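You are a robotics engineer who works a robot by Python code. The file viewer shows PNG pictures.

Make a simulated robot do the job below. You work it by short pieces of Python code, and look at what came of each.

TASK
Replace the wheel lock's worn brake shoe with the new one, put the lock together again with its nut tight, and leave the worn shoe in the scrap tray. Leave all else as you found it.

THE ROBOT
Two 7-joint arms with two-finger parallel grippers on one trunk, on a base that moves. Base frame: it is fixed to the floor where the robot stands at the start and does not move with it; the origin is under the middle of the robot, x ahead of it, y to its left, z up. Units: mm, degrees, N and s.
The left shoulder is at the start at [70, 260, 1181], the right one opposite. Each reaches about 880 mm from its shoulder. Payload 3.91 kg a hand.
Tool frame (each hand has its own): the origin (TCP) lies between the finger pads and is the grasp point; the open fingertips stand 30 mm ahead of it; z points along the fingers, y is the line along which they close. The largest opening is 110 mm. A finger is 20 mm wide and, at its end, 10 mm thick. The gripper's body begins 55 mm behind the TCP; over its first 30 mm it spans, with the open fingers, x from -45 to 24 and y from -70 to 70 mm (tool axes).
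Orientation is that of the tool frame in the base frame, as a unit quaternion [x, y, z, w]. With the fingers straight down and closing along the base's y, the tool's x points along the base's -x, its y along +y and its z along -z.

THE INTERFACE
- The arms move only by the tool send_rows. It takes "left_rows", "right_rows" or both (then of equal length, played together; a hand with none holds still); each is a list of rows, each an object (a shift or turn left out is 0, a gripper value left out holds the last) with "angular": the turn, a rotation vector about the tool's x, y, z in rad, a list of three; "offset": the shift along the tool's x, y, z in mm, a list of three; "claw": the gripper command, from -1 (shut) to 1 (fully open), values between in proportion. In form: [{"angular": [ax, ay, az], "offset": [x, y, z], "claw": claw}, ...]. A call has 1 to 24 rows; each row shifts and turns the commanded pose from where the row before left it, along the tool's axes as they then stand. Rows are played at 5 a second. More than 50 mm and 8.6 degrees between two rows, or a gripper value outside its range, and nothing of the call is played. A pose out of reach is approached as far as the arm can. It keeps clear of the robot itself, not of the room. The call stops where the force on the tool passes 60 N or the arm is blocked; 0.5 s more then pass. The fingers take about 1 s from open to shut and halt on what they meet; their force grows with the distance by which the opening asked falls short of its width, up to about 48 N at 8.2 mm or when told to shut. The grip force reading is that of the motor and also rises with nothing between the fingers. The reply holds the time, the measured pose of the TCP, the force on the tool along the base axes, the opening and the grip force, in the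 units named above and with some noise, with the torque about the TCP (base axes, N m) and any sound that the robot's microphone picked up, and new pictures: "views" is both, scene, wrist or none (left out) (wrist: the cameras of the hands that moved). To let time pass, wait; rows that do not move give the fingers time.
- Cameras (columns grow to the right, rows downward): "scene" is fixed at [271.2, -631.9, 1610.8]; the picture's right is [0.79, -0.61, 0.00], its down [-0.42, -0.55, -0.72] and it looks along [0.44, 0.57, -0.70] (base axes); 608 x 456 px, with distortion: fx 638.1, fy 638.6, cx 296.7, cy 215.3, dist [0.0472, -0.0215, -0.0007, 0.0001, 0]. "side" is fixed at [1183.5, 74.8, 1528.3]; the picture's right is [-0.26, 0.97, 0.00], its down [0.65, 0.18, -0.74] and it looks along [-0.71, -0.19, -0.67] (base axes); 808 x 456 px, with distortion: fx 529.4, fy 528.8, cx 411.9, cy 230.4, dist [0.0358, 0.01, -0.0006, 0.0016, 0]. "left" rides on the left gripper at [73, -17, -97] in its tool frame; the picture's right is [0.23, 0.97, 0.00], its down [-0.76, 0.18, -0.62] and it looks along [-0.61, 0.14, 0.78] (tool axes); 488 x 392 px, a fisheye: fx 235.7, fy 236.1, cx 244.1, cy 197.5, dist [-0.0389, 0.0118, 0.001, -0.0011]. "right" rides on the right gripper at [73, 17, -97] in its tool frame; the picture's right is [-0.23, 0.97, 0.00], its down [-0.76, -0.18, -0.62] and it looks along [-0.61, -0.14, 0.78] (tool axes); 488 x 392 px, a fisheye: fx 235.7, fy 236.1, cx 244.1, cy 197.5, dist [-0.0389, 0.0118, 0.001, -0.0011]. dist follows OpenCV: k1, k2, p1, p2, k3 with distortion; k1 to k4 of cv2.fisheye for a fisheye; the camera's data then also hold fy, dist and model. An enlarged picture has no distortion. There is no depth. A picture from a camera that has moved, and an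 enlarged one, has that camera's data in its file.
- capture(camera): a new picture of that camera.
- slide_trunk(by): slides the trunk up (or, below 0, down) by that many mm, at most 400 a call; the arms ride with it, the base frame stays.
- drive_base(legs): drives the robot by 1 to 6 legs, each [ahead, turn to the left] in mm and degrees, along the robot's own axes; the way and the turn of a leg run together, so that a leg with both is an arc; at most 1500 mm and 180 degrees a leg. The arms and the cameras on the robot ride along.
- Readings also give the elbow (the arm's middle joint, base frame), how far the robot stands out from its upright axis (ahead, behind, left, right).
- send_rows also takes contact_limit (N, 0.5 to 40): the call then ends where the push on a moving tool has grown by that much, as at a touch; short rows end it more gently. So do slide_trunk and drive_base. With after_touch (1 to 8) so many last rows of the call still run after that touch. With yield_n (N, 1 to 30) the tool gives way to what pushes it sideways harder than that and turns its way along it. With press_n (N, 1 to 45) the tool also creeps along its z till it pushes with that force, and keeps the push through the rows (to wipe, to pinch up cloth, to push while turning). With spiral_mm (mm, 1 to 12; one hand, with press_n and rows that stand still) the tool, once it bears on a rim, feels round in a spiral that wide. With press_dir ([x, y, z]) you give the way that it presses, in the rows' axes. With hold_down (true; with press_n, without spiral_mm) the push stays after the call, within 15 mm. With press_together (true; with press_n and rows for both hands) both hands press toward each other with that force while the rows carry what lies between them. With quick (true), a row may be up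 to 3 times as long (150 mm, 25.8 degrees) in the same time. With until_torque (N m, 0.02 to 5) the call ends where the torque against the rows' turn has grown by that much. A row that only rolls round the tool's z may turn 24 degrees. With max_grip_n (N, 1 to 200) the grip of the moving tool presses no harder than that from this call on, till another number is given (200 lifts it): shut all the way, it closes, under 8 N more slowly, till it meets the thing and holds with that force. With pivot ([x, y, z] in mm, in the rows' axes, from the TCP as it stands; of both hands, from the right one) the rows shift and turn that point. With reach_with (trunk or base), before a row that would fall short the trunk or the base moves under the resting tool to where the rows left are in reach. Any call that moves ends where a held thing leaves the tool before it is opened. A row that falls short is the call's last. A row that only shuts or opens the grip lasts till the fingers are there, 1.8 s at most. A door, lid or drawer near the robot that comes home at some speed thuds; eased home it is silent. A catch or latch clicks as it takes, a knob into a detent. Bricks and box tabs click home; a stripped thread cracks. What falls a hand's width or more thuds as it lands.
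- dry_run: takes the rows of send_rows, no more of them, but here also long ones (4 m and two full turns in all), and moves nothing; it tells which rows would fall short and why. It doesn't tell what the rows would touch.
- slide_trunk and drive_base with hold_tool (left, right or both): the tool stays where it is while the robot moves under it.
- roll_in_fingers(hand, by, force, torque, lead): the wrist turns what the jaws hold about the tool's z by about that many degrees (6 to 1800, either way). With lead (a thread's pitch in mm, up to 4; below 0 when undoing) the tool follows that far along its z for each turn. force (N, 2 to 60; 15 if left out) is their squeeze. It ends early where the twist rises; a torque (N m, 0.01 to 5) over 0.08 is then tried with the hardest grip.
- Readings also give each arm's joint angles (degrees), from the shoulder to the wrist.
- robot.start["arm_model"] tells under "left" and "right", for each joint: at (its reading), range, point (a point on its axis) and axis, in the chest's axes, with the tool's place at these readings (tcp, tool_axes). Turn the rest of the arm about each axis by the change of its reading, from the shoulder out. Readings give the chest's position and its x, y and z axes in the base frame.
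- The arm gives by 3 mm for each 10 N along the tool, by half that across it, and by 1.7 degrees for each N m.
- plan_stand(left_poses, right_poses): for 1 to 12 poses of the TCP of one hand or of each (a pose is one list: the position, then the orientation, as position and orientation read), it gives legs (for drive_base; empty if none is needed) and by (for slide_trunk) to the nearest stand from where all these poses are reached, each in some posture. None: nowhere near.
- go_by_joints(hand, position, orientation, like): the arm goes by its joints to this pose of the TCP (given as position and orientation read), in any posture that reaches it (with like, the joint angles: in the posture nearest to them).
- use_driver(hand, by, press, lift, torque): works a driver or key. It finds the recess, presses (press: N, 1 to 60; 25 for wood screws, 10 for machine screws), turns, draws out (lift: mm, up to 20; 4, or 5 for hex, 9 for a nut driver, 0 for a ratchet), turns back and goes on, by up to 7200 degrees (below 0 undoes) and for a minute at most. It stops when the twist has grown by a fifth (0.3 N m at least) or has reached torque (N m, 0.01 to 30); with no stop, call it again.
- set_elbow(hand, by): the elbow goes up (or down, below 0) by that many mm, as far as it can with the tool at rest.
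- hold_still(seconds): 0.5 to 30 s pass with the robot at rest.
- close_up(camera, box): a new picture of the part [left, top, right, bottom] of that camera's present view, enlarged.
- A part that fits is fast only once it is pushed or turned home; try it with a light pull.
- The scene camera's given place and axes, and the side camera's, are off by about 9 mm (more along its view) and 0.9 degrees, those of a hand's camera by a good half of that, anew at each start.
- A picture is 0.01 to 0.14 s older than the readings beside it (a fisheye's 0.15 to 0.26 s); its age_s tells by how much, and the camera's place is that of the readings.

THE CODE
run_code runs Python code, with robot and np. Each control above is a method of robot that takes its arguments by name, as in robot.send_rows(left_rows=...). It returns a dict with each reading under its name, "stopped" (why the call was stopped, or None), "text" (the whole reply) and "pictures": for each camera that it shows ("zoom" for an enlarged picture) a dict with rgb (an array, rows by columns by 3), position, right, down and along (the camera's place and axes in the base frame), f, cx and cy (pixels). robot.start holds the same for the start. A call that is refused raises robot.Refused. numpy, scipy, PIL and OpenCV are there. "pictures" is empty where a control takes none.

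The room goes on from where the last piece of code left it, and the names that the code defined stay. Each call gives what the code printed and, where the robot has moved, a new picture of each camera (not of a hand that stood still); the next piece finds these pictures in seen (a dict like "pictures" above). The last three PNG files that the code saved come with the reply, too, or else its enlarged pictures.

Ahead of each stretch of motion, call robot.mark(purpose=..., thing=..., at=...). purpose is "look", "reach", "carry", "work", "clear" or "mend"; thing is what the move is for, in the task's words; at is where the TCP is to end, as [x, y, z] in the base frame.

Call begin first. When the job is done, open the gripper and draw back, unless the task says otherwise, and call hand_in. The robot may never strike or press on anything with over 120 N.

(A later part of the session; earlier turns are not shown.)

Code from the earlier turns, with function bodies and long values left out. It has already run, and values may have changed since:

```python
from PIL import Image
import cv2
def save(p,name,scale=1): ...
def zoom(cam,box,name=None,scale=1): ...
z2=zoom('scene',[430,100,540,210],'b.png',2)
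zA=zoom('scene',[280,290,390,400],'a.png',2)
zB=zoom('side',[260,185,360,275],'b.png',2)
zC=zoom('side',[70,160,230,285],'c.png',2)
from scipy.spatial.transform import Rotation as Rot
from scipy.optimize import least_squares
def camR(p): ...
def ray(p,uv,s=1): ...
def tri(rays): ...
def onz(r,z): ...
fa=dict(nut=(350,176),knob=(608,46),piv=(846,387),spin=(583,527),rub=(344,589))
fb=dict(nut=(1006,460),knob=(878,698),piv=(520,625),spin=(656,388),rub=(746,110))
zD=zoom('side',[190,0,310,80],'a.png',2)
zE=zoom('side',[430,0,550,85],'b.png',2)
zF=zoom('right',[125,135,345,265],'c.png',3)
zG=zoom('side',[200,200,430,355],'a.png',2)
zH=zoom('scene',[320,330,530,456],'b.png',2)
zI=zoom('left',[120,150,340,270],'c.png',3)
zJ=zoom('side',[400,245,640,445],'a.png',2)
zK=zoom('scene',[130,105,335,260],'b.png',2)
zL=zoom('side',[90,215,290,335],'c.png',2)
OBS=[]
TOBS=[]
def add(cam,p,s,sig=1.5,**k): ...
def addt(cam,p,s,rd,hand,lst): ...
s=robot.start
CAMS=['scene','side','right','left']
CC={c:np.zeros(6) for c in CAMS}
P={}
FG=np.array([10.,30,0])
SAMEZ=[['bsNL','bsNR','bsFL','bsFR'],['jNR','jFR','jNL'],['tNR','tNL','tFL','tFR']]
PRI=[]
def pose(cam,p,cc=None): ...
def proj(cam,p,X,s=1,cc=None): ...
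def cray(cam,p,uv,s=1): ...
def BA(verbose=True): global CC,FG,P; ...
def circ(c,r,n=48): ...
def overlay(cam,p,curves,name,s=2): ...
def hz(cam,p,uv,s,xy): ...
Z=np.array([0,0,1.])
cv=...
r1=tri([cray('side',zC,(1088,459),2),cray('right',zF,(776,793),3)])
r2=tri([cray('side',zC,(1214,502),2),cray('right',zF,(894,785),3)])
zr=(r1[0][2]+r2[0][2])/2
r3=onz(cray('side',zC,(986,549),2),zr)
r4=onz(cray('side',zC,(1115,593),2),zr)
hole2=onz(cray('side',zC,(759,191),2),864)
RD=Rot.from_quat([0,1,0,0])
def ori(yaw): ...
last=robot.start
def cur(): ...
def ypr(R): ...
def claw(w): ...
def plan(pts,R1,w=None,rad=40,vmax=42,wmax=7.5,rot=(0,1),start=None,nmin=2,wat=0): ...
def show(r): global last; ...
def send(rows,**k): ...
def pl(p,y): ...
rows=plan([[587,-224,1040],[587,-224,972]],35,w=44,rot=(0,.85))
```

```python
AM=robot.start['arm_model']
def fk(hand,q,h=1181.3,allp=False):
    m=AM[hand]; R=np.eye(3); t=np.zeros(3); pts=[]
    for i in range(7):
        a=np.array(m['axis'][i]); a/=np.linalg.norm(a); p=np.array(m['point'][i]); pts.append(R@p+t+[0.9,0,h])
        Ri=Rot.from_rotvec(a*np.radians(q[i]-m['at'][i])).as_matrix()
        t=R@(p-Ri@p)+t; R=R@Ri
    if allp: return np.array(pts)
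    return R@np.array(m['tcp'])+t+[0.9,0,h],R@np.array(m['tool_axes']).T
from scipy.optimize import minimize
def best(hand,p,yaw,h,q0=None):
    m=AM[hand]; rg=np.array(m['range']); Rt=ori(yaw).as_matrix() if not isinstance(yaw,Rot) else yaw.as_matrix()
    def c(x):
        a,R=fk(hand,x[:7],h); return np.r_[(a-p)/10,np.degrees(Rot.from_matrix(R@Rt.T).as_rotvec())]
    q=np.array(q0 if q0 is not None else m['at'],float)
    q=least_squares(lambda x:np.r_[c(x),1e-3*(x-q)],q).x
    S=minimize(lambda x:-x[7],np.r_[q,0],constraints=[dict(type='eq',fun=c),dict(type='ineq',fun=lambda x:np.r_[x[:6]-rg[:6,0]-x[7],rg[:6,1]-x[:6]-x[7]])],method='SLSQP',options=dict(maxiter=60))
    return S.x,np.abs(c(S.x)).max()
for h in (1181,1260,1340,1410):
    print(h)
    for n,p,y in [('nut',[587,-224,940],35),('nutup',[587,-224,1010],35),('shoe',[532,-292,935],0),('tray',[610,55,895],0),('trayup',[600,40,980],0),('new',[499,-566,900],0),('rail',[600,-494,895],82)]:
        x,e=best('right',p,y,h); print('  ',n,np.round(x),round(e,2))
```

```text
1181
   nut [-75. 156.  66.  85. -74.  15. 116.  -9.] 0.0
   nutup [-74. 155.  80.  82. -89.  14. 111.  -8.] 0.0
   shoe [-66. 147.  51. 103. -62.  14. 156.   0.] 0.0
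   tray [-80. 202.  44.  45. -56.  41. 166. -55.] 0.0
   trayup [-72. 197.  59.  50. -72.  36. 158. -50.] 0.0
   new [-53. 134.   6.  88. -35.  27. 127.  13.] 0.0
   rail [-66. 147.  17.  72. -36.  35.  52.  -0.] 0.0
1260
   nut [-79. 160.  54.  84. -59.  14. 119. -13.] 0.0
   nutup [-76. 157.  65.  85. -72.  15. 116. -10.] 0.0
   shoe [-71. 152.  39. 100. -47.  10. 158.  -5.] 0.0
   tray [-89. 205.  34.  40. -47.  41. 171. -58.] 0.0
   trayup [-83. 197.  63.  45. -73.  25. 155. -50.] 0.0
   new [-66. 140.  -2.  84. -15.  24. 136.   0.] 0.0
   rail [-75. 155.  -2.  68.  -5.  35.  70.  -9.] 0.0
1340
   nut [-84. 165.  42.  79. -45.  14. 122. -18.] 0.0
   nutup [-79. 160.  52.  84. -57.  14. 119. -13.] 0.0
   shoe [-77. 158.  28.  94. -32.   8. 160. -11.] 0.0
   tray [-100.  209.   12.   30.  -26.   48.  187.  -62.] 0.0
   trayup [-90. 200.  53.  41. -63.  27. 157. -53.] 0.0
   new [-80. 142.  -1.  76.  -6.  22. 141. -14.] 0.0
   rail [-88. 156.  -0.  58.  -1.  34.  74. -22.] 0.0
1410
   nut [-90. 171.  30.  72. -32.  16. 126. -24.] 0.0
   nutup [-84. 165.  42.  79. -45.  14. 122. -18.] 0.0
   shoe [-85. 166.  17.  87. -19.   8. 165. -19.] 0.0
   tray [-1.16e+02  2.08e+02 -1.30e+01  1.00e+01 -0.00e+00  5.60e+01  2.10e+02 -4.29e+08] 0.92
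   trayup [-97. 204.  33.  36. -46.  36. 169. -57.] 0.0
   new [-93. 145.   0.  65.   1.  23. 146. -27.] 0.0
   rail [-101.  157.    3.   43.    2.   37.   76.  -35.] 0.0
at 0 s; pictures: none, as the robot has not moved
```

```python
for h in (1181,1260):
  for q0 in ([100,30,-110,85,-60,15,116],[70,30,-70,85,-60,-25,116],[60,30,-60,85,60,-100,-60]):
    print(h,q0)
    for n,p,y in [('nut',[587,-224,940],35),('nutup',[587,-224,1010],35),('shoe',[532,-292,935],0),('tray',[610,55,895],0),('trayup',[600,40,980],0),('new',[499,-566,900],0),('rail',[600,-494,895],82)]:
        x,e=best('right',p,y,h,q0); print('  ',n,np.round(x),round(e,2),fk('right',x,h,True)[3].round())
```

```text
1181 [100, 30, -110, 85, -60, 15, 116]
   nut [ 111.   21. -126.   87.  -63.   20.  120.   21.] 0.0 [ 416. -373. 1292.]
   nutup [ 119.   20. -127.   88.  -64.   28.  120.   20.] 0.0 [ 398. -367. 1342.]
   shoe [ 113.   34. -127.  102.  -64.   14.  156.   20.] 0.0 [ 379. -451. 1293.]
   tray [ 100.  -22. -136.   45.  -56.   41.  166.    1.] 0.0 [ 411.  -95. 1221.]
   trayup [ 108.  -17. -121.   50.  -72.   36.  158.    6.] 0.0 [ 413. -123. 1273.]
   new [ 112.   60. -132.   82.  -69.   14.  110.   15.] 0.0 [ 272. -577. 1239.]
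   rail [ 103.   41. -129.   63.  -66.   22.   31.   18.] 0.0 [ 368. -491. 1231.]
1181 [70, 30, -70, 85, -60, -25, 116]
   nut [ 111.   21. -126.   87.  -63.   20.  120.   21.] 0.0 [ 416. -373. 1292.]
   nutup [ 119.   20. -127.   88.  -64.   28.  120.   20.] 0.0 [ 398. -367. 1342.]
   shoe [ 113.   34. -127.  102.  -64.   14.  156.   20.] 0.0 [ 379. -451. 1293.]
   tray [ 100.  -22. -136.   45.  -56.   41.  166.    1.] 0.0 [ 411.  -95. 1221.]
   trayup [ 108.  -17. -121.   50.  -72.   36.  158.    6.] 0.0 [ 413. -123. 1273.]
   new [ 112.   60. -132.   82.  -69.   14.  110.   15.] 0.0 [ 272. -577. 1239.]
   rail [ 103.   41. -129.   63.  -66.   22.   31.   18.] 0.0 [ 368. -491. 1231.]
1181 [60, 30, -60, 85, 60, -100, -60]
   nut [  43.   -3.   -3.   93.    0. -137.  -31.  -22.] 0.0 [ 352. -240.  927.]
   nutup [  51.   -3.   -3.   94.    0. -145.  -31.  -30.] 0.0 [ 383. -238.  966.]
   shoe [  37.    2.    3.  106.    0. -143.   -4.  -28.] 0.0 [ 321. -277.  896.]
   tray [  54.  -23.  -31.   55.   32. -114.    7.   -0.] 0.0 [ 362.  -97. 1001.]
   trayup [  55.  -25.  -16.   67.    0. -126.   30.  -11.] 0.0 [ 367.  -92. 1012.]
   new [  35.   22.   28.   90.    0. -130.  -36.  -15.] 0.0 [ 290. -417.  914.]
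   rail [  45.   17.   17.   75.    0. -122. -106.   -7.] 0.0 [ 345. -381.  948.]
1260 [100, 30, -110, 85, -60, 15, 116]
   nut [ 100.   21. -124.   84.  -61.   13.  118.   23.] 0.0 [ 430. -372. 1309.]
   nutup [ 109.   21. -126.   87.  -63.   19.  120.   21.] 0.0 [ 418. -373. 1364.]
   shoe [ 102.   34. -124.   99.  -61.    6.  153.   23.] 0.0 [ 395. -451. 1310.]
   tray [  91.  -25. -146.   40.  -47.   41.  171.   -2.] 0.0 [ 407.  -84. 1243.]
   trayup [  97.  -17. -117.   45.  -73.   25.  155.    6.] 0.0 [ 423. -122. 1288.]
   new [  97.   60. -125.   77.  -62.   10.  109.   22.] 0.0 [ 285. -574. 1268.]
   rail [  92.   40. -125.   57.  -62.   19.   29.   22.] 0.0 [ 377. -484. 1253.]
1260 [70, 30, -70, 85, -60, -25, 116]
   nut [ 100.   21. -124.   84.  -61.   13.  118.   23.] 0.0 [ 430. -372. 1309.]
   nutup [ 109.   21. -126.   87.  -63.   19.  120.   21.] 0.0 [ 418. -373. 1364.]
   shoe [ 102.   34. -124.   99.  -61.    6.  153.   23.] 0.0 [ 395. -451. 1310.]
   tray [ 66. -21. -18.  19. -65. -81.  91.   2.] 0.0 [ 402. -117. 1143.]
   trayup [  97.  -17. -117.   45.  -73.   25.  155.    6.] 0.0 [ 423. -122. 1288.]
   new [  97.   60. -125.   77.  -62.   10.  109.   22.] 0.0 [ 285. -574. 1268.]
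   rail [  92.   40. -125.   57.  -62.   19.   29.   22.] 0.0 [ 377. -484. 1253.]
1260 [60, 30, -60, 85, 60, -100, -60]
   nut [  36.   -2.   -3.   90.    0. -126.  -31.  -11.] 0.0 [ 319. -243.  973.]
   nutup [  42.   -3.   -3.   93.    0. -135.  -31.  -20.] 0.0 [ 348. -241. 1001.]
   shoe [  29.    2.    3.  103.    0. -131.   -4.  -16.] 0.0 [ 280. -275.  943.]
   tray [  48.  -23.  -17.   51.   -9. -102.   37.   -0.] 0.0 [ 345. -102. 1049.]
   trayup [  49.  -23.  -19.   65.    0. -117.   30.   -2.] 0.0 [ 349. -103. 1054.]
   new [  29.   19.   30.   84.    0. -119.  -36.   -4.] 0.0 [ 267. -400.  966.]
   rail [  40.   16.   18.   69.    0. -111. -106.    4.] 0.0 [ 326. -373. 1002.]
at 0 s; pictures: none, as the robot has not moved
```

```python
for n,uv in dict(w1=(1175,121),w2=(1322,180),fr=(1352,135),door=(1455,0),leg=(1092,37),wallbase=(1100,170),wb2=(955,455)).items(): print(n,onz(cray('left',zI,uv,3),0))
print('table corner',onz(cray('side',zJ,(1316,204),2),849),onz(cray('side',zJ,(610,0),2),849),onz(cray('side',zB,(330,0),2),849))
def segd(a,b,c,d):
    t=np.linspace(0,1,30)[:,None]; A=a+(b-a)*t; B=c+(d-c)*t; return np.linalg.norm(A[:,None]-B[None],axis=2).min()
for th in (0,8,12,16):
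    Rb=Rot.from_euler('z',th,degrees=True); print(th,'left elbow',Rb.apply([350,231,1441]),Rb.apply([70,260,1181]))
    for n,p,y in [('nut',[587,-224,940],35),('shoe',[532,-292,935],0),('tray',[600,50,895],0),('trayup',[595,45,960],0),('new',[499,-566,900],0),('rail',[600,-494,895],82)]:
        x,e=best('right',Rb.inv().apply(p),y-th,1181,[100,30,-110,85,-60,15,116]); J=fk('right',x,1181,True)
        print('  ',n,np.round(x),round(e,2),J[3].round(),round(min(segd(J[i],J[j],np.array([340,-87,1120]),np.array([340,-87,1280])) for i,j in((1,3),(3,4)))))
```

```text
w1 [565.88 336.8    0.  ]
w2 [585.   486.38   0.  ]
fr [541.62 494.76   0.  ]
door [418.86 528.61   0.  ]
leg [515.87 241.69   0.  ]
wallbase [622.15 286.91   0.  ]
wb2 [937.76 240.88   0.  ]
table corner [521.8  284.75 849.  ] [481.58  13.4  849.  ] [ 417.8  -446.79  849.  ]
0 left elbow [ 350.  231. 1441.] [  70.  260. 1181.]
   nut [ 111.   21. -126.   87.  -63.   20.  120.   21.] 0.0 [ 416. -373. 1292.] 248
   shoe [ 113.   34. -127.  102.  -64.   14.  156.   20.] 0.0 [ 379. -451. 1293.] 264
   tray [  98.  -20. -124.   45.  -68.   31.  158.    3.] 0.0 [ 418. -109. 1212.] 51
   trayup [ 104.  -17. -117.   49.  -75.   31.  157.    6.] 0.0 [ 417. -122. 1254.] 62
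   new [ 112.   60. -132.   82.  -69.   14.  110.   15.] 0.0 [ 272. -577. 1239.] 320
   rail [ 103.   41. -129.   63.  -66.   22.   31.   18.] 0.0 [ 368. -491. 1231.] 302
8 left elbow [ 314.44  277.46 1441.  ] [  33.13  267.21 1181.  ]
   nut [ 113.   34. -127.   98.  -64.   16.  124.   20.] 0.0 [ 380. -449. 1294.] 281
   shoe [ 117.   46. -129.  111.  -66.   10.  158.   18.] 0.0 [ 328. -517. 1289.] 301
   tray [ 100.   -5. -120.   64.  -66.   22.  169.   18.] 0.0 [ 443. -203. 1233.] 130
   trayup [ 109.   -3. -122.   70.  -64.   29.  173.   20.] 0.0 [ 431. -211. 1290.] 135
   new [ 121.   74. -137.   87.  -74.    9.  108.   10.] 0.0 [ 186. -619. 1225.] 320
   rail [ 108.   56. -131.   73.  -68.   17.   33.   16.] 0.0 [ 297. -560. 1234.] 319
12 left elbow [ 294.32  298.72 1441.  ] [  14.41  268.87 1181.  ]
   nut [ 115.   40. -128.  102.  -65.   14.  126.   19.] 0.0 [ 357. -484. 1292.] 299
   shoe [ 119.   53. -131.  115.  -68.    9.  159.   16.] 0.0 [ 297. -547. 1284.] 319
   tray [ 103.    1. -124.   73.  -61.   22.  176.   23.] 0.0 [ 444. -242. 1250.] 160
   trayup [ 111.    2. -124.   78.  -61.   28.  178.   23.] 0.0 [ 430. -249. 1303.] 165
   new [ 131.   82. -142.   88.  -79.    5.  106.    5.] 0.0 [ 140. -632. 1209.] 320
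   rail [ 111.   63. -132.   77.  -69.   15.   33.   15.] 0.0 [ 257. -587. 1231.] 320
16 left elbow [ 272.77  318.52 1441.  ] [  -4.38  269.22 1181.  ]
   nut [ 117.   46. -129.  106.  -66.   12.  127.   18.] 0.0 [ 329. -517. 1290.] 313
   shoe [ 122.   59. -133.  118.  -70.    7.  160.   14.] 0.0 [ 262. -574. 1277.] 320
   tray [ 104.    7. -124.   79.  -61.   19.  179.   23.] 0.0 [ 443. -283. 1255.] 190
   trayup [ 112.    8. -124.   84.  -61.   25.  181.   23.] 0.0 [ 427. -290. 1308.] 188
   new [-16. 112. -23.  95. -49.  18. 116.  35.] 0.0 [ 133. -615. 1299.] 320
   rail [ 116.   70. -135.   79.  -72.   12.   32.   12.] 0.0 [ 214. -609. 1226.] 320
at 0 s; pictures: none, as the robot has not moved
```

```python
th=8;Rb=Rot.from_euler('z',th,degrees=True)
for h in (1181,1260):
    print(h)
    for n,p,y in [('nutup',[587,-224,1030],82),('tray',[615,45,897],88),('trayup',[615,45,980],88),('new',[499,-566,900],0),('newup',[499,-566,990],0),('railup',[600,-494,980],82),('nutpark',[525,-465,891],82)]:
        x,e=best('right',Rb.inv().apply(p),y-th,h,[100,30,-110,85,-60,15,116]); print('  ',n,np.round(x),round(e,2))
        if n=='nutup': qn=x[:7]
    for t in np.linspace(0,1,7):
        q=np.array(AM['right']['at'])*(1-t)+qn*t; a,R=fk('right',q,h); print('     ',Rb.apply(a).round(),R[:,2],Rb.apply(fk('right',q,h,True)[3]).round())
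```

```text
1181
   nutup [ 125.   32. -130.   97.  -67.   27.   77.   17.] 0.0
   tray [ 100.   -5. -121.   60.  -66.   24.   77.   18.] 0.0
   trayup [ 110.   -5. -124.   63.  -66.   34.   79.   18.] 0.0
   new [ 121.   74. -137.   87.  -74.    9.  108.   10.] 0.0
   newup [ 141.   71. -146.   87.  -83.   15.  108.    1.] 0.0
   railup [ 121.   54. -137.   74.  -74.   23.   32.   10.] 0.0
   nutpark [ 114.   66. -132.   97.  -69.    7.   45.   15.] 0.0
      [ 412. -397. 1119.] [ 0.  0. -1.] [ 200. -522. 1426.]
      [ 403. -445. 1072.] [ 0.12  0.28 -0.95] [ 144. -595. 1331.]
      [ 421. -416. 1002.] [ 0.15  0.53 -0.84] [ 160. -621. 1221.]
      [ 459. -332.  957.] [ 0.06  0.67 -0.74] [ 239. -602. 1152.]
      [ 494. -242.  947.] [-0.09  0.64 -0.76] [ 339. -546. 1157.]
      [ 530. -199.  964.] [-0.14  0.4  -0.9 ] [ 409. -469. 1236.]
      [ 587. -224. 1030.] [-0.  0. -1.] [ 413. -385. 1357.]
1260
   nutup [ 115.   33. -127.   98.  -64.   17.   77.   20.] 0.0
   tray [  89.   -6. -118.   50.  -67.   16.   70.   17.] 0.0
   trayup [ 100.   -5. -121.   60.  -66.   25.   78.   18.] 0.0
   new [ 101.   74. -127.   83.  -64.    6.  108.   20.] 0.0
   newup [ 124.   74. -138.   87.  -75.    9.  108.    9.] 0.0
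   railup [ 109.   56. -131.   73.  -68.   17.   33.   16.] 0.0
   nutpark [  98.   65. -125.   92.  -62.    2.   43.   22.] 0.0
      [ 412. -397. 1198.] [ 0.  0. -1.] [ 200. -522. 1505.]
      [ 405. -448. 1145.] [ 0.12  0.25 -0.96] [ 148. -593. 1412.]
      [ 421. -425. 1067.] [ 0.15  0.48 -0.86] [ 161. -621. 1304.]
      [ 455. -345. 1008.] [ 0.07  0.62 -0.78] [ 232. -604. 1228.]
      [ 488. -255.  982.] [-0.06  0.6  -0.8 ] [ 330. -552. 1216.]
      [ 525. -206.  984.] [-0.12  0.39 -0.91] [ 409. -476. 1275.]
      [ 587. -224. 1030.] [-0.  0. -1.] [ 436. -391. 1381.]
at 0 s; pictures: none, as the robot has not moved
```

```python
robot.mark(purpose='reach',thing='nut',at=[587,-224,940])
r=show(robot.drive_base(legs=[[0,8]])); print(r['text'])
r=show(robot.slide_trunk(by=80))
Rb=Rot.from_matrix(np.array(r['chest axes']).T); cp=np.array(r['chest position']); print(cp,Rb.as_euler('ZYX',degrees=True))
T=np.array([570,-240,1090.])
x,e=best('right',Rb.inv().apply(T-cp)+[0.9,0,cp[2]],Rb.inv()*ori(82),cp[2],[100,30,-110,85,-60,15,116]); print(x,e); qn=x[:7]
for t in np.linspace(0,1,7):
    q=np.array(r['right_joint angles'])*(1-t)+qn*t; a,R=fk('right',q,cp[2]); print('     ',Rb.apply(a).round(),R[:,2])
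print(robot.plan_stand(right_poses=[pl([587,-224,940],82),pl([582,-258,926],82),pl([532,-292,935],88),pl([615,45,895],88),pl([615,45,980],88),pl([499,-566,900],0),pl([499,-566,980],0),pl([600,-500,895],82)])['text'])
```

```text
t 1.7 stop None pos [ 411.  -399.7 1118.7] ypr [ 7.91 -0.01  0.11] F [1.0, -0.5, -0.6] T [0.03, 0.01, -0.02] w 110.1 g 0.1 
  joints [-5.9, 129.9, 15.0, 127.0, -68.2, 34.7, 141.5] elbow [200.3, -524.6, 1426.8] {}
clock: 1.7
left_position: [315.4, 25.4, 1144.2]
left_orientation: [-0.069, 0.998, -0.001, 0.0]
left_wrist_force: [-0.2, -0.5, 0.3]
left_ft_torque: [0.03, -0.02, 0.02]
left_gripper_width: 110.1
left_grasp_force: 0.2
left_joint angles: [132.6, 0.2, -86.1, 118.0, -69.7, 38.5, -143.4]
left_elbow: [312.8, 275.6, 1440.2]
right_position: [411.0, -399.7, 1118.7]
right_orientation: [-0.069, 0.998, 0.001, 0.0]
right_wrist_force: [1.0, -0.5, -0.6]
right_ft_torque: [0.03, 0.01, -0.02]
right_gripper_width: 110.1
right_grasp_force: 0.1
right_joint angles: [-5.9, 129.9, 15.0, 127.0, -68.2, 34.7, 141.5]
right_elbow: [200.3, -524.6, 1426.8]
trunk travel left (down, up): [-691.0, 249.0]
robot x, y, heading: [-2.3, -3.9, 8.1]
stands out: [429.0, 284.0, 323.0, 630.0]
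chest position: [-0.3, -2.1, 1180.2]
chest axes: [[0.9906, 0.1371, 0.0002], [-0.1371, 0.9906, 0.0009], [-0.0001, -0.0009, 1.0]]
t 3.2 stop None pos [ 412.  -398.2 1196.8] ypr [7.91 0.11 0.12] F [0.4, 0.4, 0.2] T [0.0, -0.02, 0.01] w 110.1 g 0.1 
  joints [-5.8, 129.9, 14.9, 127.2, -68.1, 34.7, 141.6] elbow [198.3, -522.5, 1504.5] {}
[   0.9   -0.6 1260.4] [7.89 0.02 0.02]
[ 124.12   35.35 -129.49  102.36  -66.49   22.78   78.05   17.51] 1.875759346009901e-09
      [ 411. -398. 1197.] [-0.  0. -1.]
      [ 399. -446. 1150.] [ 0.11  0.26 -0.96]
      [ 414. -419. 1081.] [ 0.15  0.5  -0.85]
      [ 449. -339. 1034.] [ 0.06  0.64 -0.76]
      [ 482. -254. 1021.] [-0.07  0.61 -0.79]
      [ 517. -213. 1033.] [-0.13  0.39 -0.91]
      [ 571. -240. 1090.] [ 0. -0. -1.]
legs: [[75.0, 0.0]]
by: 0.0
at 3 s; pictures: scene, right, left, side
```

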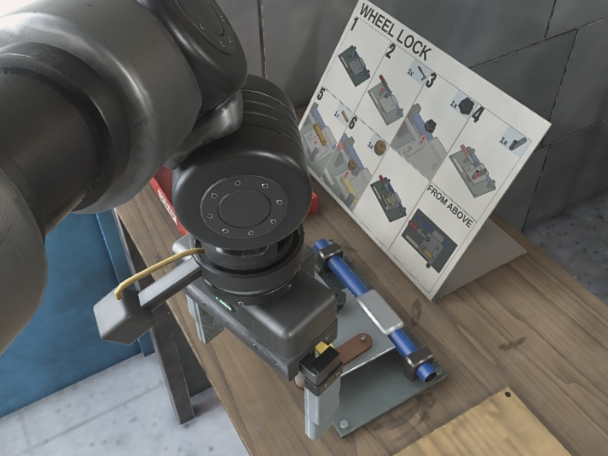

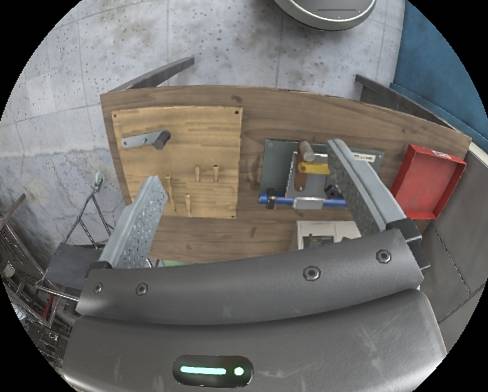

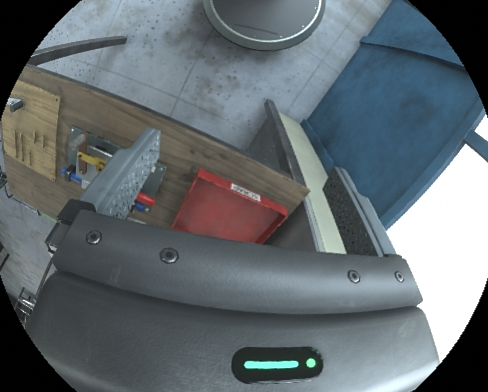

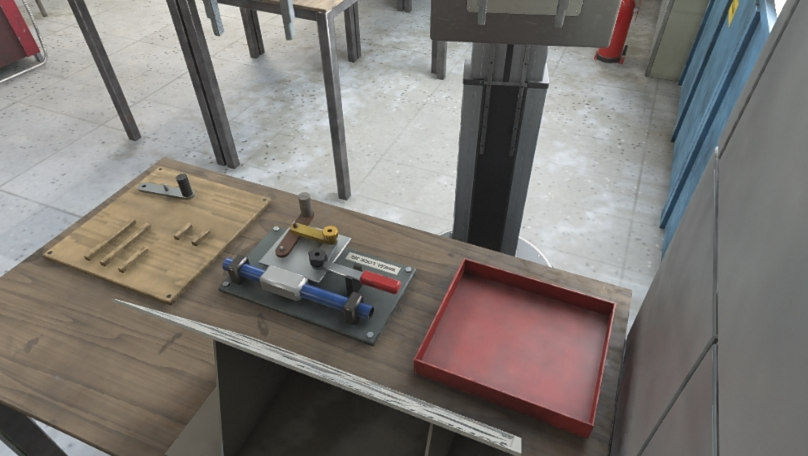

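```python
for p in [pl([587,-224,940],82),pl([532,-292,935],88),pl([615,45,895],88),pl([605,30,897],88),pl([615,45,980],88),pl([499,-566,900],0),pl([499,-566,980],0),pl([600,-500,895],82)]:
    print(p[:3],robot.plan_stand(right_poses=[p])['text'].replace('\n',' '))
import time
for i in range(4):
    p=robot.capture(camera='right')['pictures']['right']; print(p['position'],list(p['along'])); time.sleep(.3)
y1=zoom('right',[105,95,250,225],'a.png',3)
y2=zoom('right',[250,125,350,215],'b.png',3)
y3=zoom('scene',[180,290,380,450],'c.png',2)
rd1=last
```

```text
[587.0, -224.0, 940.0] legs: [] by: 0.0
[532.0, -292.0, 935.0] legs: [] by: 0.0
[615.0, 45.0, 895.0] legs: [[75.0, 0.0]] by: 0.0
[605.0, 30.0, 897.0] legs: [[75.0, 0.0]] by: 0.0
[615.0, 45.0, 980.0] legs: [[75.0, 0.0]] by: 0.0
[499.0, -566.0, 900.0] legs: [] by: 0.0
[499.0, -566.0, 980.0] legs: [] by: 0.0
[600.0, -500.0, 895.0] legs: [[75.0, 0.0]] by: 0.0
[ 336.1 -390.3 1294.4] [np.float64(0.618), np.float64(-0.0574), np.float64(-0.7842)]
[ 336.1 -390.3 1294.4] [np.float64(0.618), np.float64(-0.0574), np.float64(-0.7842)]
[ 336.1 -390.3 1294.4] [np.float64(0.618), np.float64(-0.0574), np.float64(-0.7842)]
[ 336.1 -390.3 1294.4] [np.float64(0.618), np.float64(-0.0574), np.float64(-0.7842)]
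at 3 s; pictures: scene, side, a.png, b.png, c.png
```

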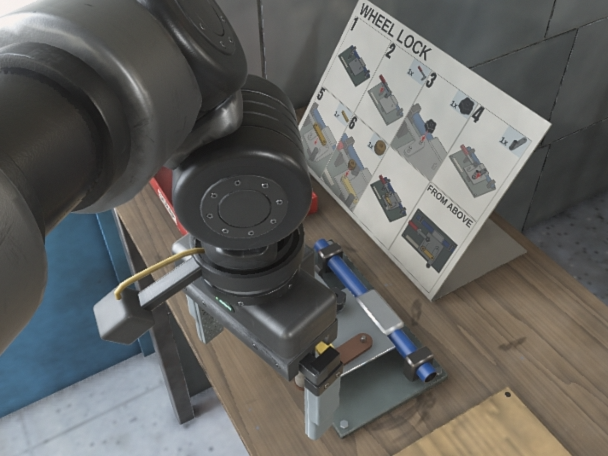

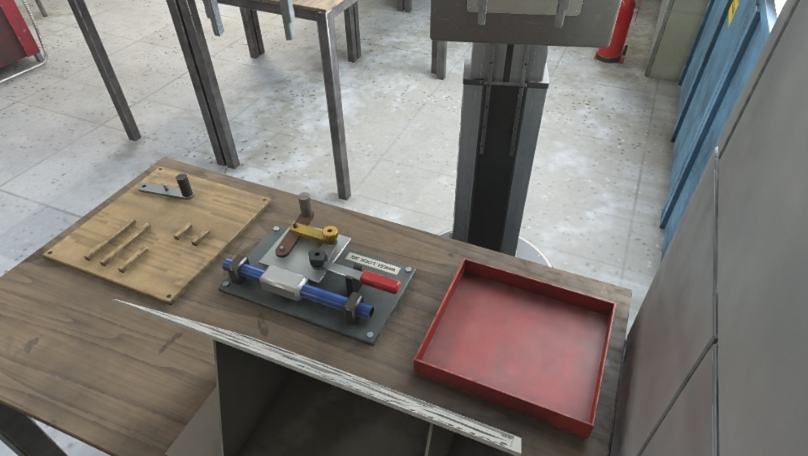

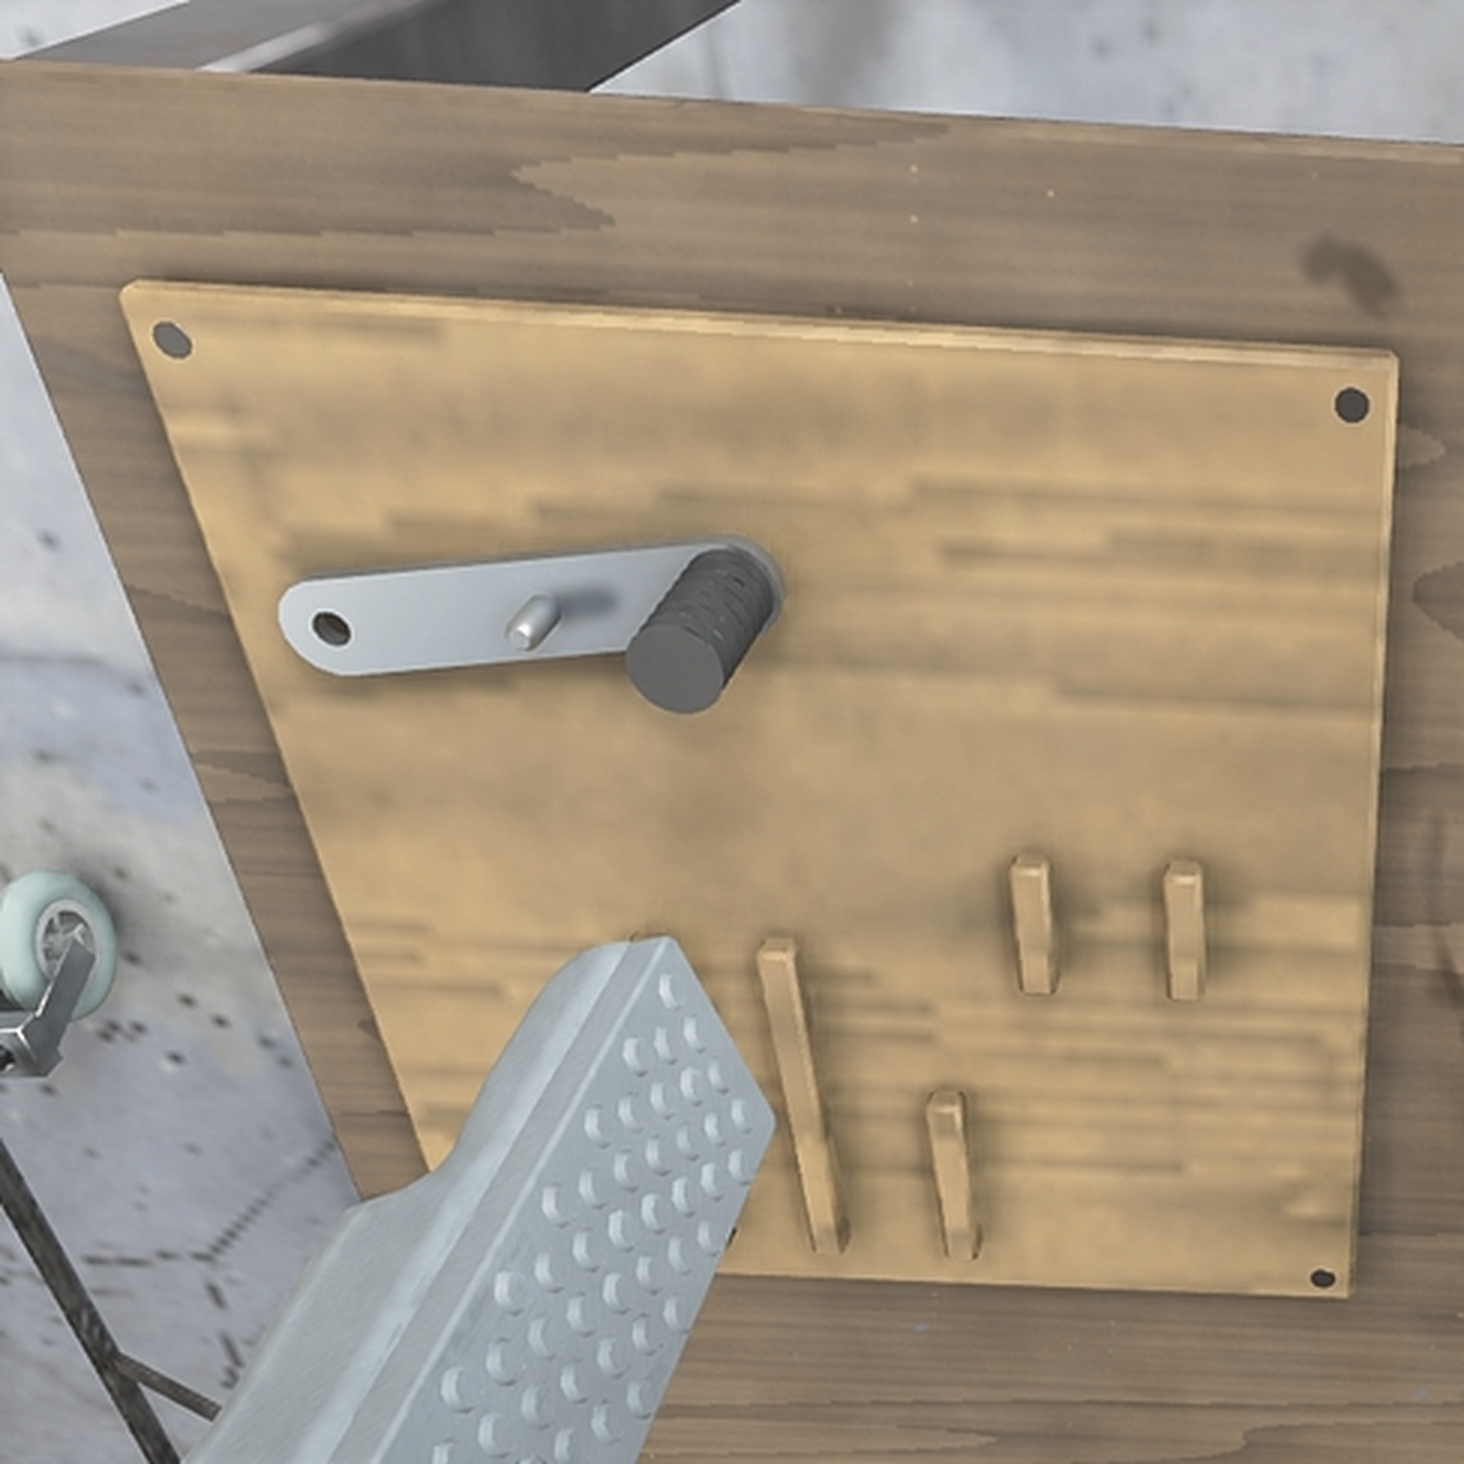

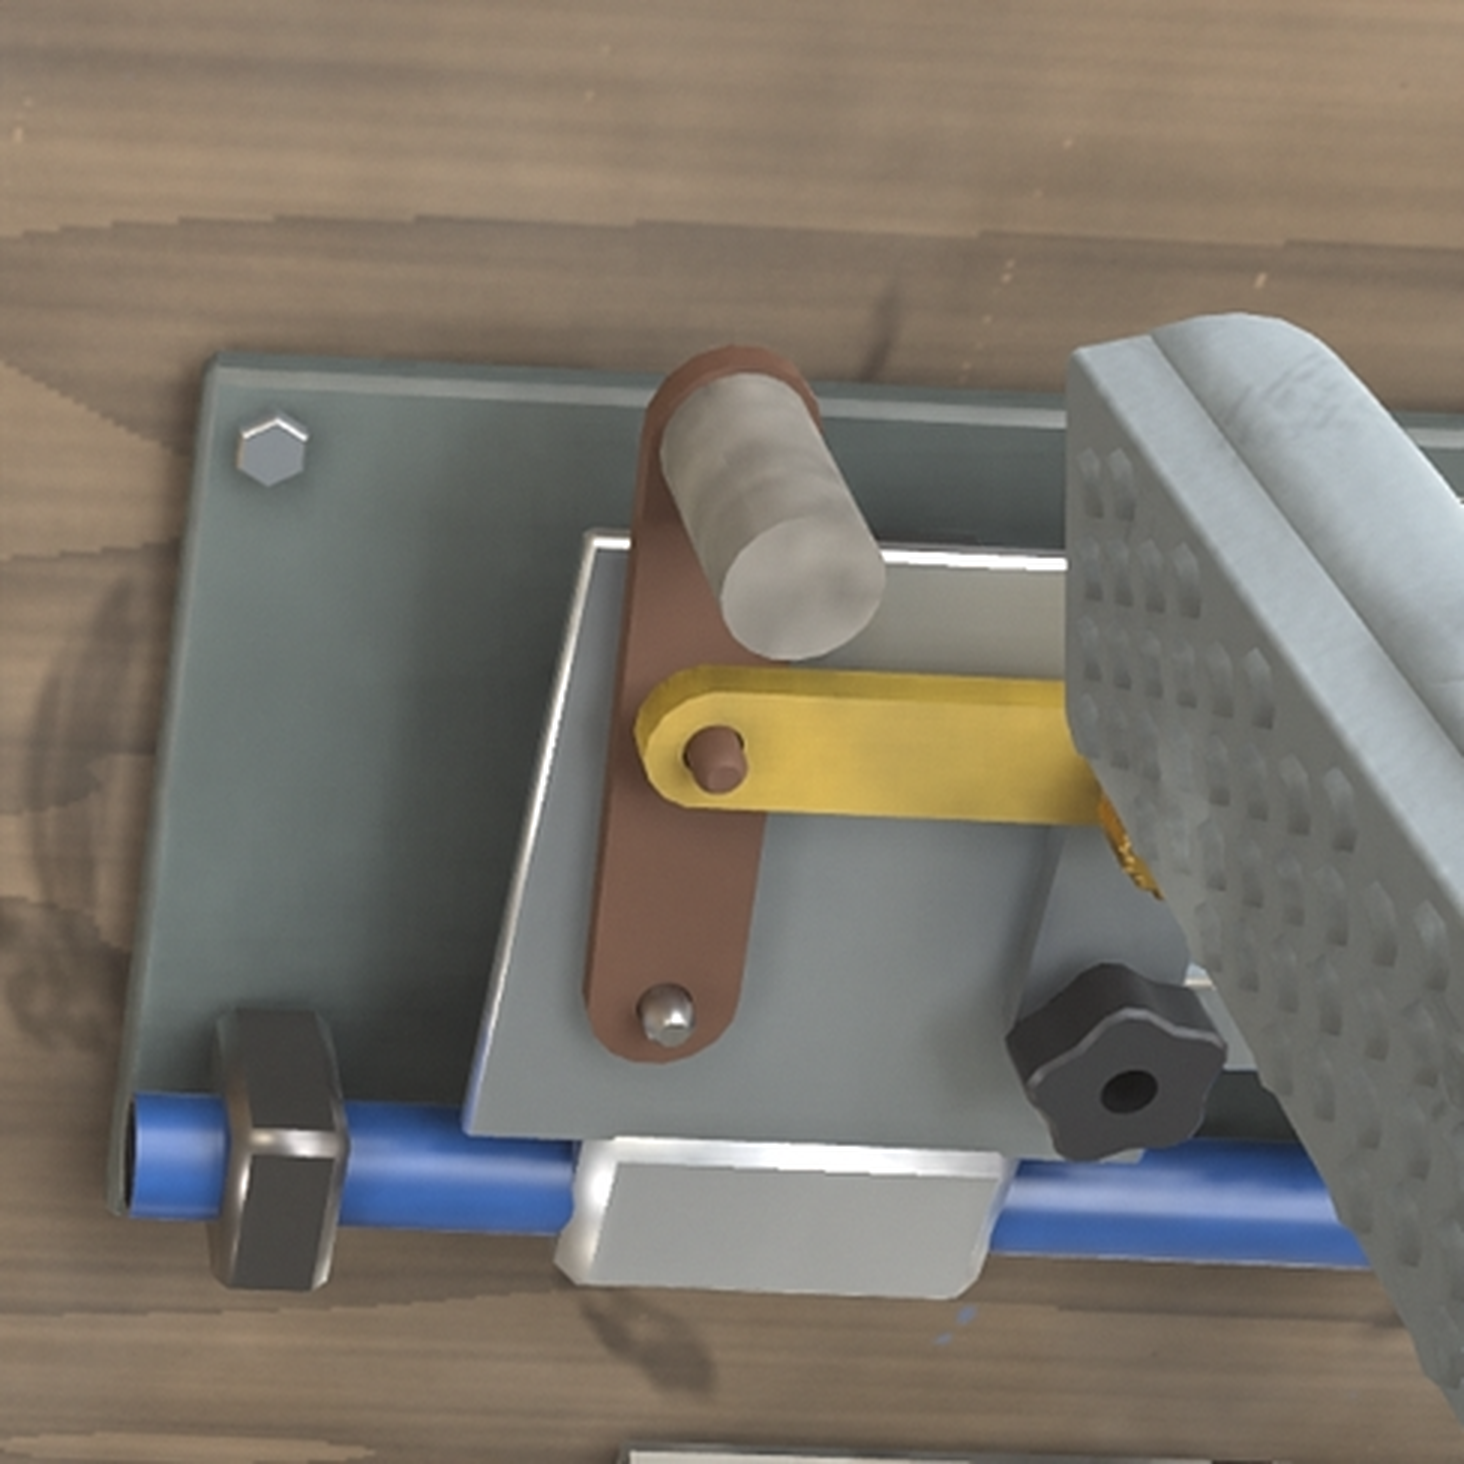

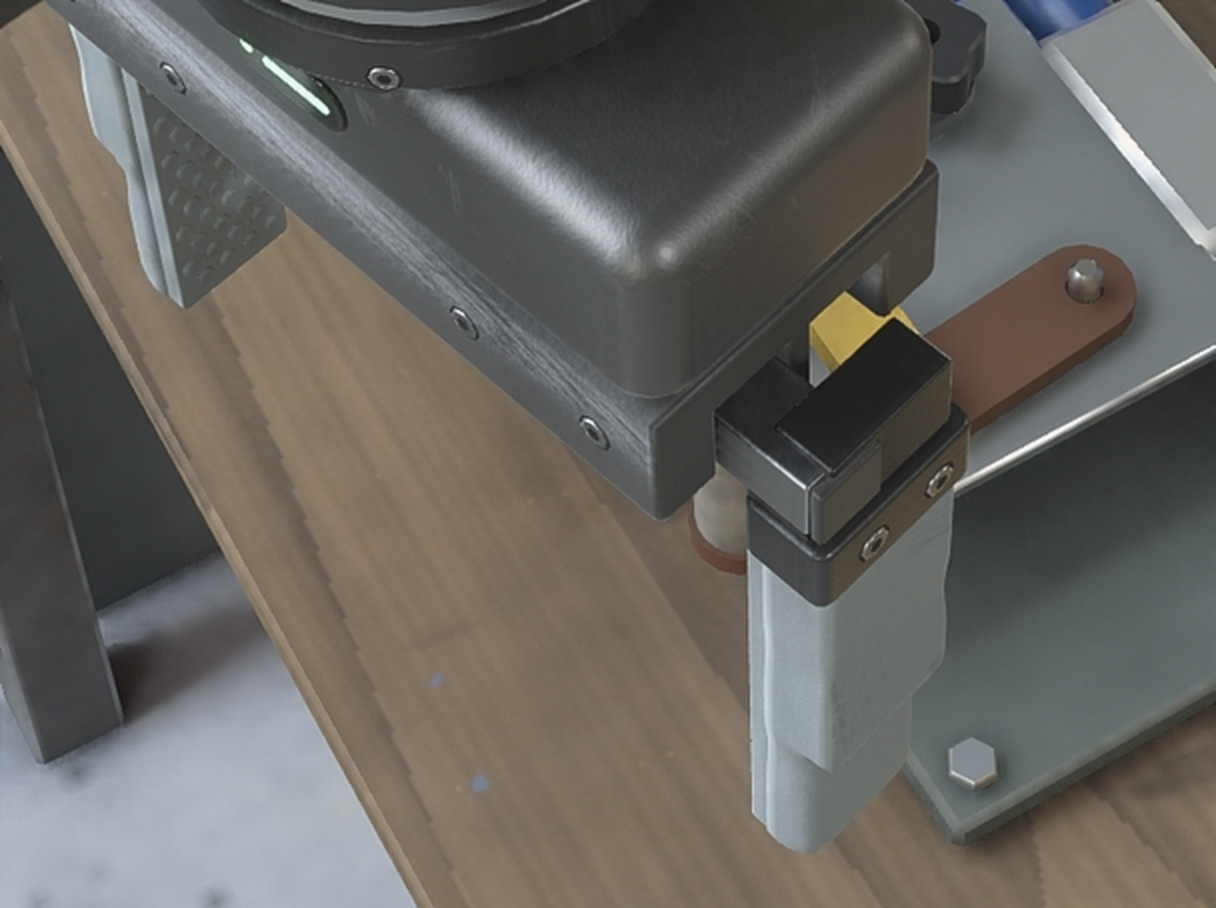

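```python
def longrows(seq,start=None):
    p0,R0=start or cur(); rows=[]
    for p,y in seq:
        R1=ori(y); rows.append(dict(offset=[float(x) for x in R0.inv().apply(np.array(p)-p0)],angular=[float(x) for x in (R0.inv()*R1).as_rotvec()])); p0,R0=np.array(p,float),R1
    return rows
for s_ in ([([600,-494,895],82)],[([615,45,895],88)]):
    print(robot.dry_run(right_rows=longrows(s_))['text'])
add('right',y1,3,2,bsNR=(172,340),bsNL=(1351,405),bsFL=(1323,1278),hole2=(331,628),pin2=(521,637),rub2=(675,668))
add('side',zC,2,hole2=(759,191))
add('right',y2,3,2,jNR=(271,457),rub=(802,589),spin=(722,776),piv=(674,1034),knob=(1129,1091))
addt('scene',y3,2,rd1,'right',[(1,1,(186,307)),(-1,1,(287,230))])
BA()
```

```text
right hand would fall short: row 1 (row 1: joint 1 at its end (1 is at the shoulder); short by 15.0 mm and 3.0 degrees; another posture of the arm reaches the last pose; with reach_with the robot looks for a place from which the rows are in reach)
right hand would fall short: row 1 (row 1: joint 1, 2 at its end (1 is at the shoulder); short by 283.0 mm and 39.0 degrees; another posture of the arm reaches the last pose; with reach_with the robot looks for a place from which the rows are in reach)
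cost 28.640017418725282 90 FG [ 9.57 29.94  0.93]
scene [ 3.02 -0.5   5.33 -0.43 -0.37  1.4 ]
side [-2.03  0.09 -4.94 -0.5   0.52  0.26]
right [-0.26 -5.27 -0.76 -0.54  0.4  -0.04]
left [-2.13  3.01  2.59  0.04 -0.27 -0.02]
bsFL [ 738.86 -452.4   859.44] [0.7  0.99 0.82]
bsFR [ 702.26 -708.97  859.43] [0.88 1.21 0.82]
bsNL [ 471.89 -414.3   859.42] [0.6  0.53 0.8 ]
bsNR [ 435.23 -670.66  859.43] [0.81 0.83 0.82]
cardR [ 925.35 -305.07 1113.55] [0.97 1.35 1.02]
hole2 [ 500.76 -662.15  864.92] [0.85 0.98 1.03]
jFR [ 693.5  -374.47  862.89] [0.67 0.88 0.8 ]
jNL [584.41 -88.76 862.95] [0.92 0.67 0.81]
jNR [ 547.24 -353.33  862.99] [0.55 0.6  0.79]
knob [ 639.8  -226.65  918.  ] [0.61 0.68 0.76]
nut [ 587.76 -224.22  924.17] [0.58 0.58 0.74]
pFR [ 659.37 -325.32  892.95] [0.6  0.76 0.79]
pin2 [ 500.89 -609.93  880.58] [0.72 0.79 0.9 ]
piv [ 630.08 -295.6   907.83] [0.57 0.68 0.76]
rub [ 532.64 -292.09  941.85] [0.48 0.51 0.7 ]
rub2 [ 499.86 -565.16  906.62] [0.65 0.68 0.84]
spin [ 577.75 -293.21  915.69] [0.53 0.59 0.74]
tFL [806.53 216.19 883.71] [1.36 1.02 1.01]
tFR [770.69 -29.5  883.74] [1.05 0.95 1.  ]
tNL [590.76 248.43 883.71] [1.26 0.92 1.  ]
tNR [554.78   2.76 883.71] [1.11 0.77 1.  ]
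at 3 s; pictures: scene, side
```

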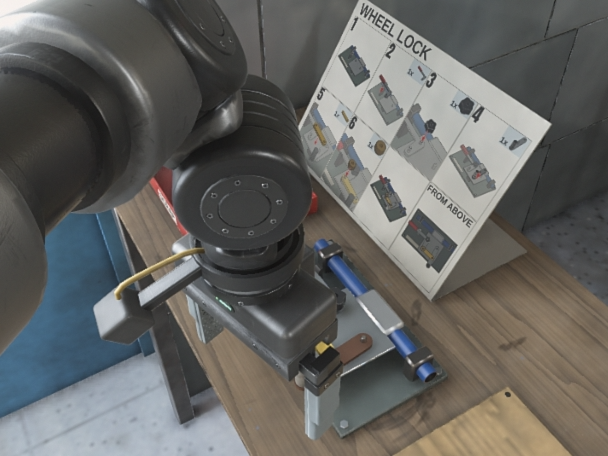

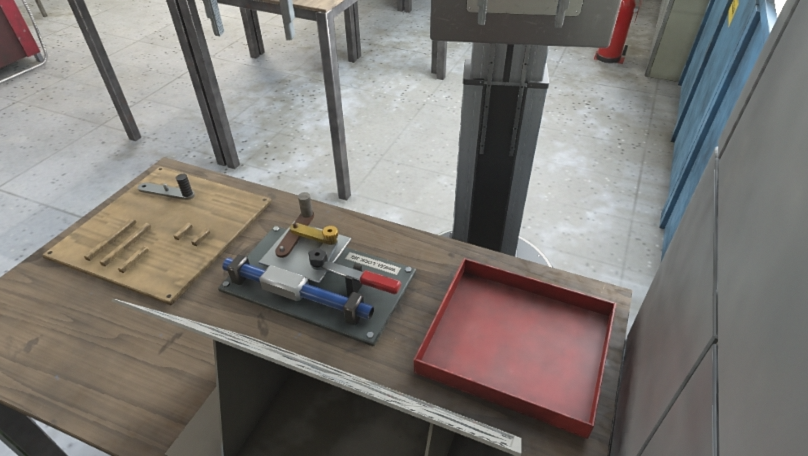

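```python
robot.mark(purpose='reach',thing='nut',at=[588,-224,941])
r=show(robot.go_by_joints(hand='right',position=[570,-240,1090],orientation=[float(x) for x in ori(82).as_quat()],like=[float(x) for x in qn]))
if r['stopped'] is None:
    rows=plan([[587.7,-224.2,1020],[587.7,-224.2,968]],82,w=42)
    t=robot.dry_run(right_rows=rows)['text']; print(t)
    if 'fall short' not in t: send(rows)
print(robot.dry_run(right_rows=longrows([([588,-224,940],82),([588,-224,1000],82),([600,-494,980],82),([600,-494,895],82),([532,-292,1000],88),([532,-292,935],88),([532,-292,985],88),([615,45,985],88),([615,45,897],88),([615,45,985],88),([500,-565,985],0),([500,-565,900],0),([500,-565,985],0),([532,-292,985],88),([532,-292,935],88)]))['text'])
def box(cam,X,half):
    p=robot.capture(camera=cam)['pictures'][cam]; o,R=pose(cam,p); q=(np.array(X,float)-o)@R
    if cam in('left','right'):
        th=np.arctan2(np.hypot(*q[:2]),q[2]); uv=q[:2]/np.hypot(*q[:2])*th*(1-.0389*th*th)*p['f']
    else: 
        xy=q[:2]/q[2]; uv=xy*(1+.04*xy@xy)*p['f']
    uv=uv+[p['cx'],p['cy']]; h=half/np.linalg.norm(q)*p['f']; H,W=p['rgb'].shape[:2]
    return [int(max(0,uv[0]-h)),int(max(0,uv[1]-h)),int(min(W,uv[0]+h)),int(min(H,uv[1]+h))]
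def look(X,half=50,hh=None):
    return dict(scene=zoom('scene',box('scene',X,half),'a.png',2),side=zoom('side',box('side',X,half),'b.png',2),right=zoom('right',box('right',X,hh or half),'c.png',3),rd=last)
L1=look([590,-255,925],60)
```

```text
t 8.0 stop None pos [ 570.2 -240.7 1090.2] ypr [81.97  0.01  0.16] F [0.0, -0.2, 0.1] T [0.02, -0.02, -0.04] w 110.1 g 0.0 
  joints [122.3, 36.3, -126.1, 101.6, -69.7, 21.9, 77.0] elbow [415.3, -410.5, 1415.7] {}
every row is in reach
t 9.7 stop None pos [ 587.9 -222.4  967.6] ypr [81.97 -0.16  0.01] F [0.1, 0.0, 0.2] T [-0.01, -0.04, 0.05] w 41.2 g 0.2 
  joints [105.5, 33.7, -124.8, 95.1, -62.8, 10.5, 75.9] elbow [447.0, -390.0, 1333.4] {"right joints allow a turn about the tool's z of": [100.0, -250.0]}
every row is in reach
at 10 s; pictures: scene, right, side, a.png, b.png, c.png
```

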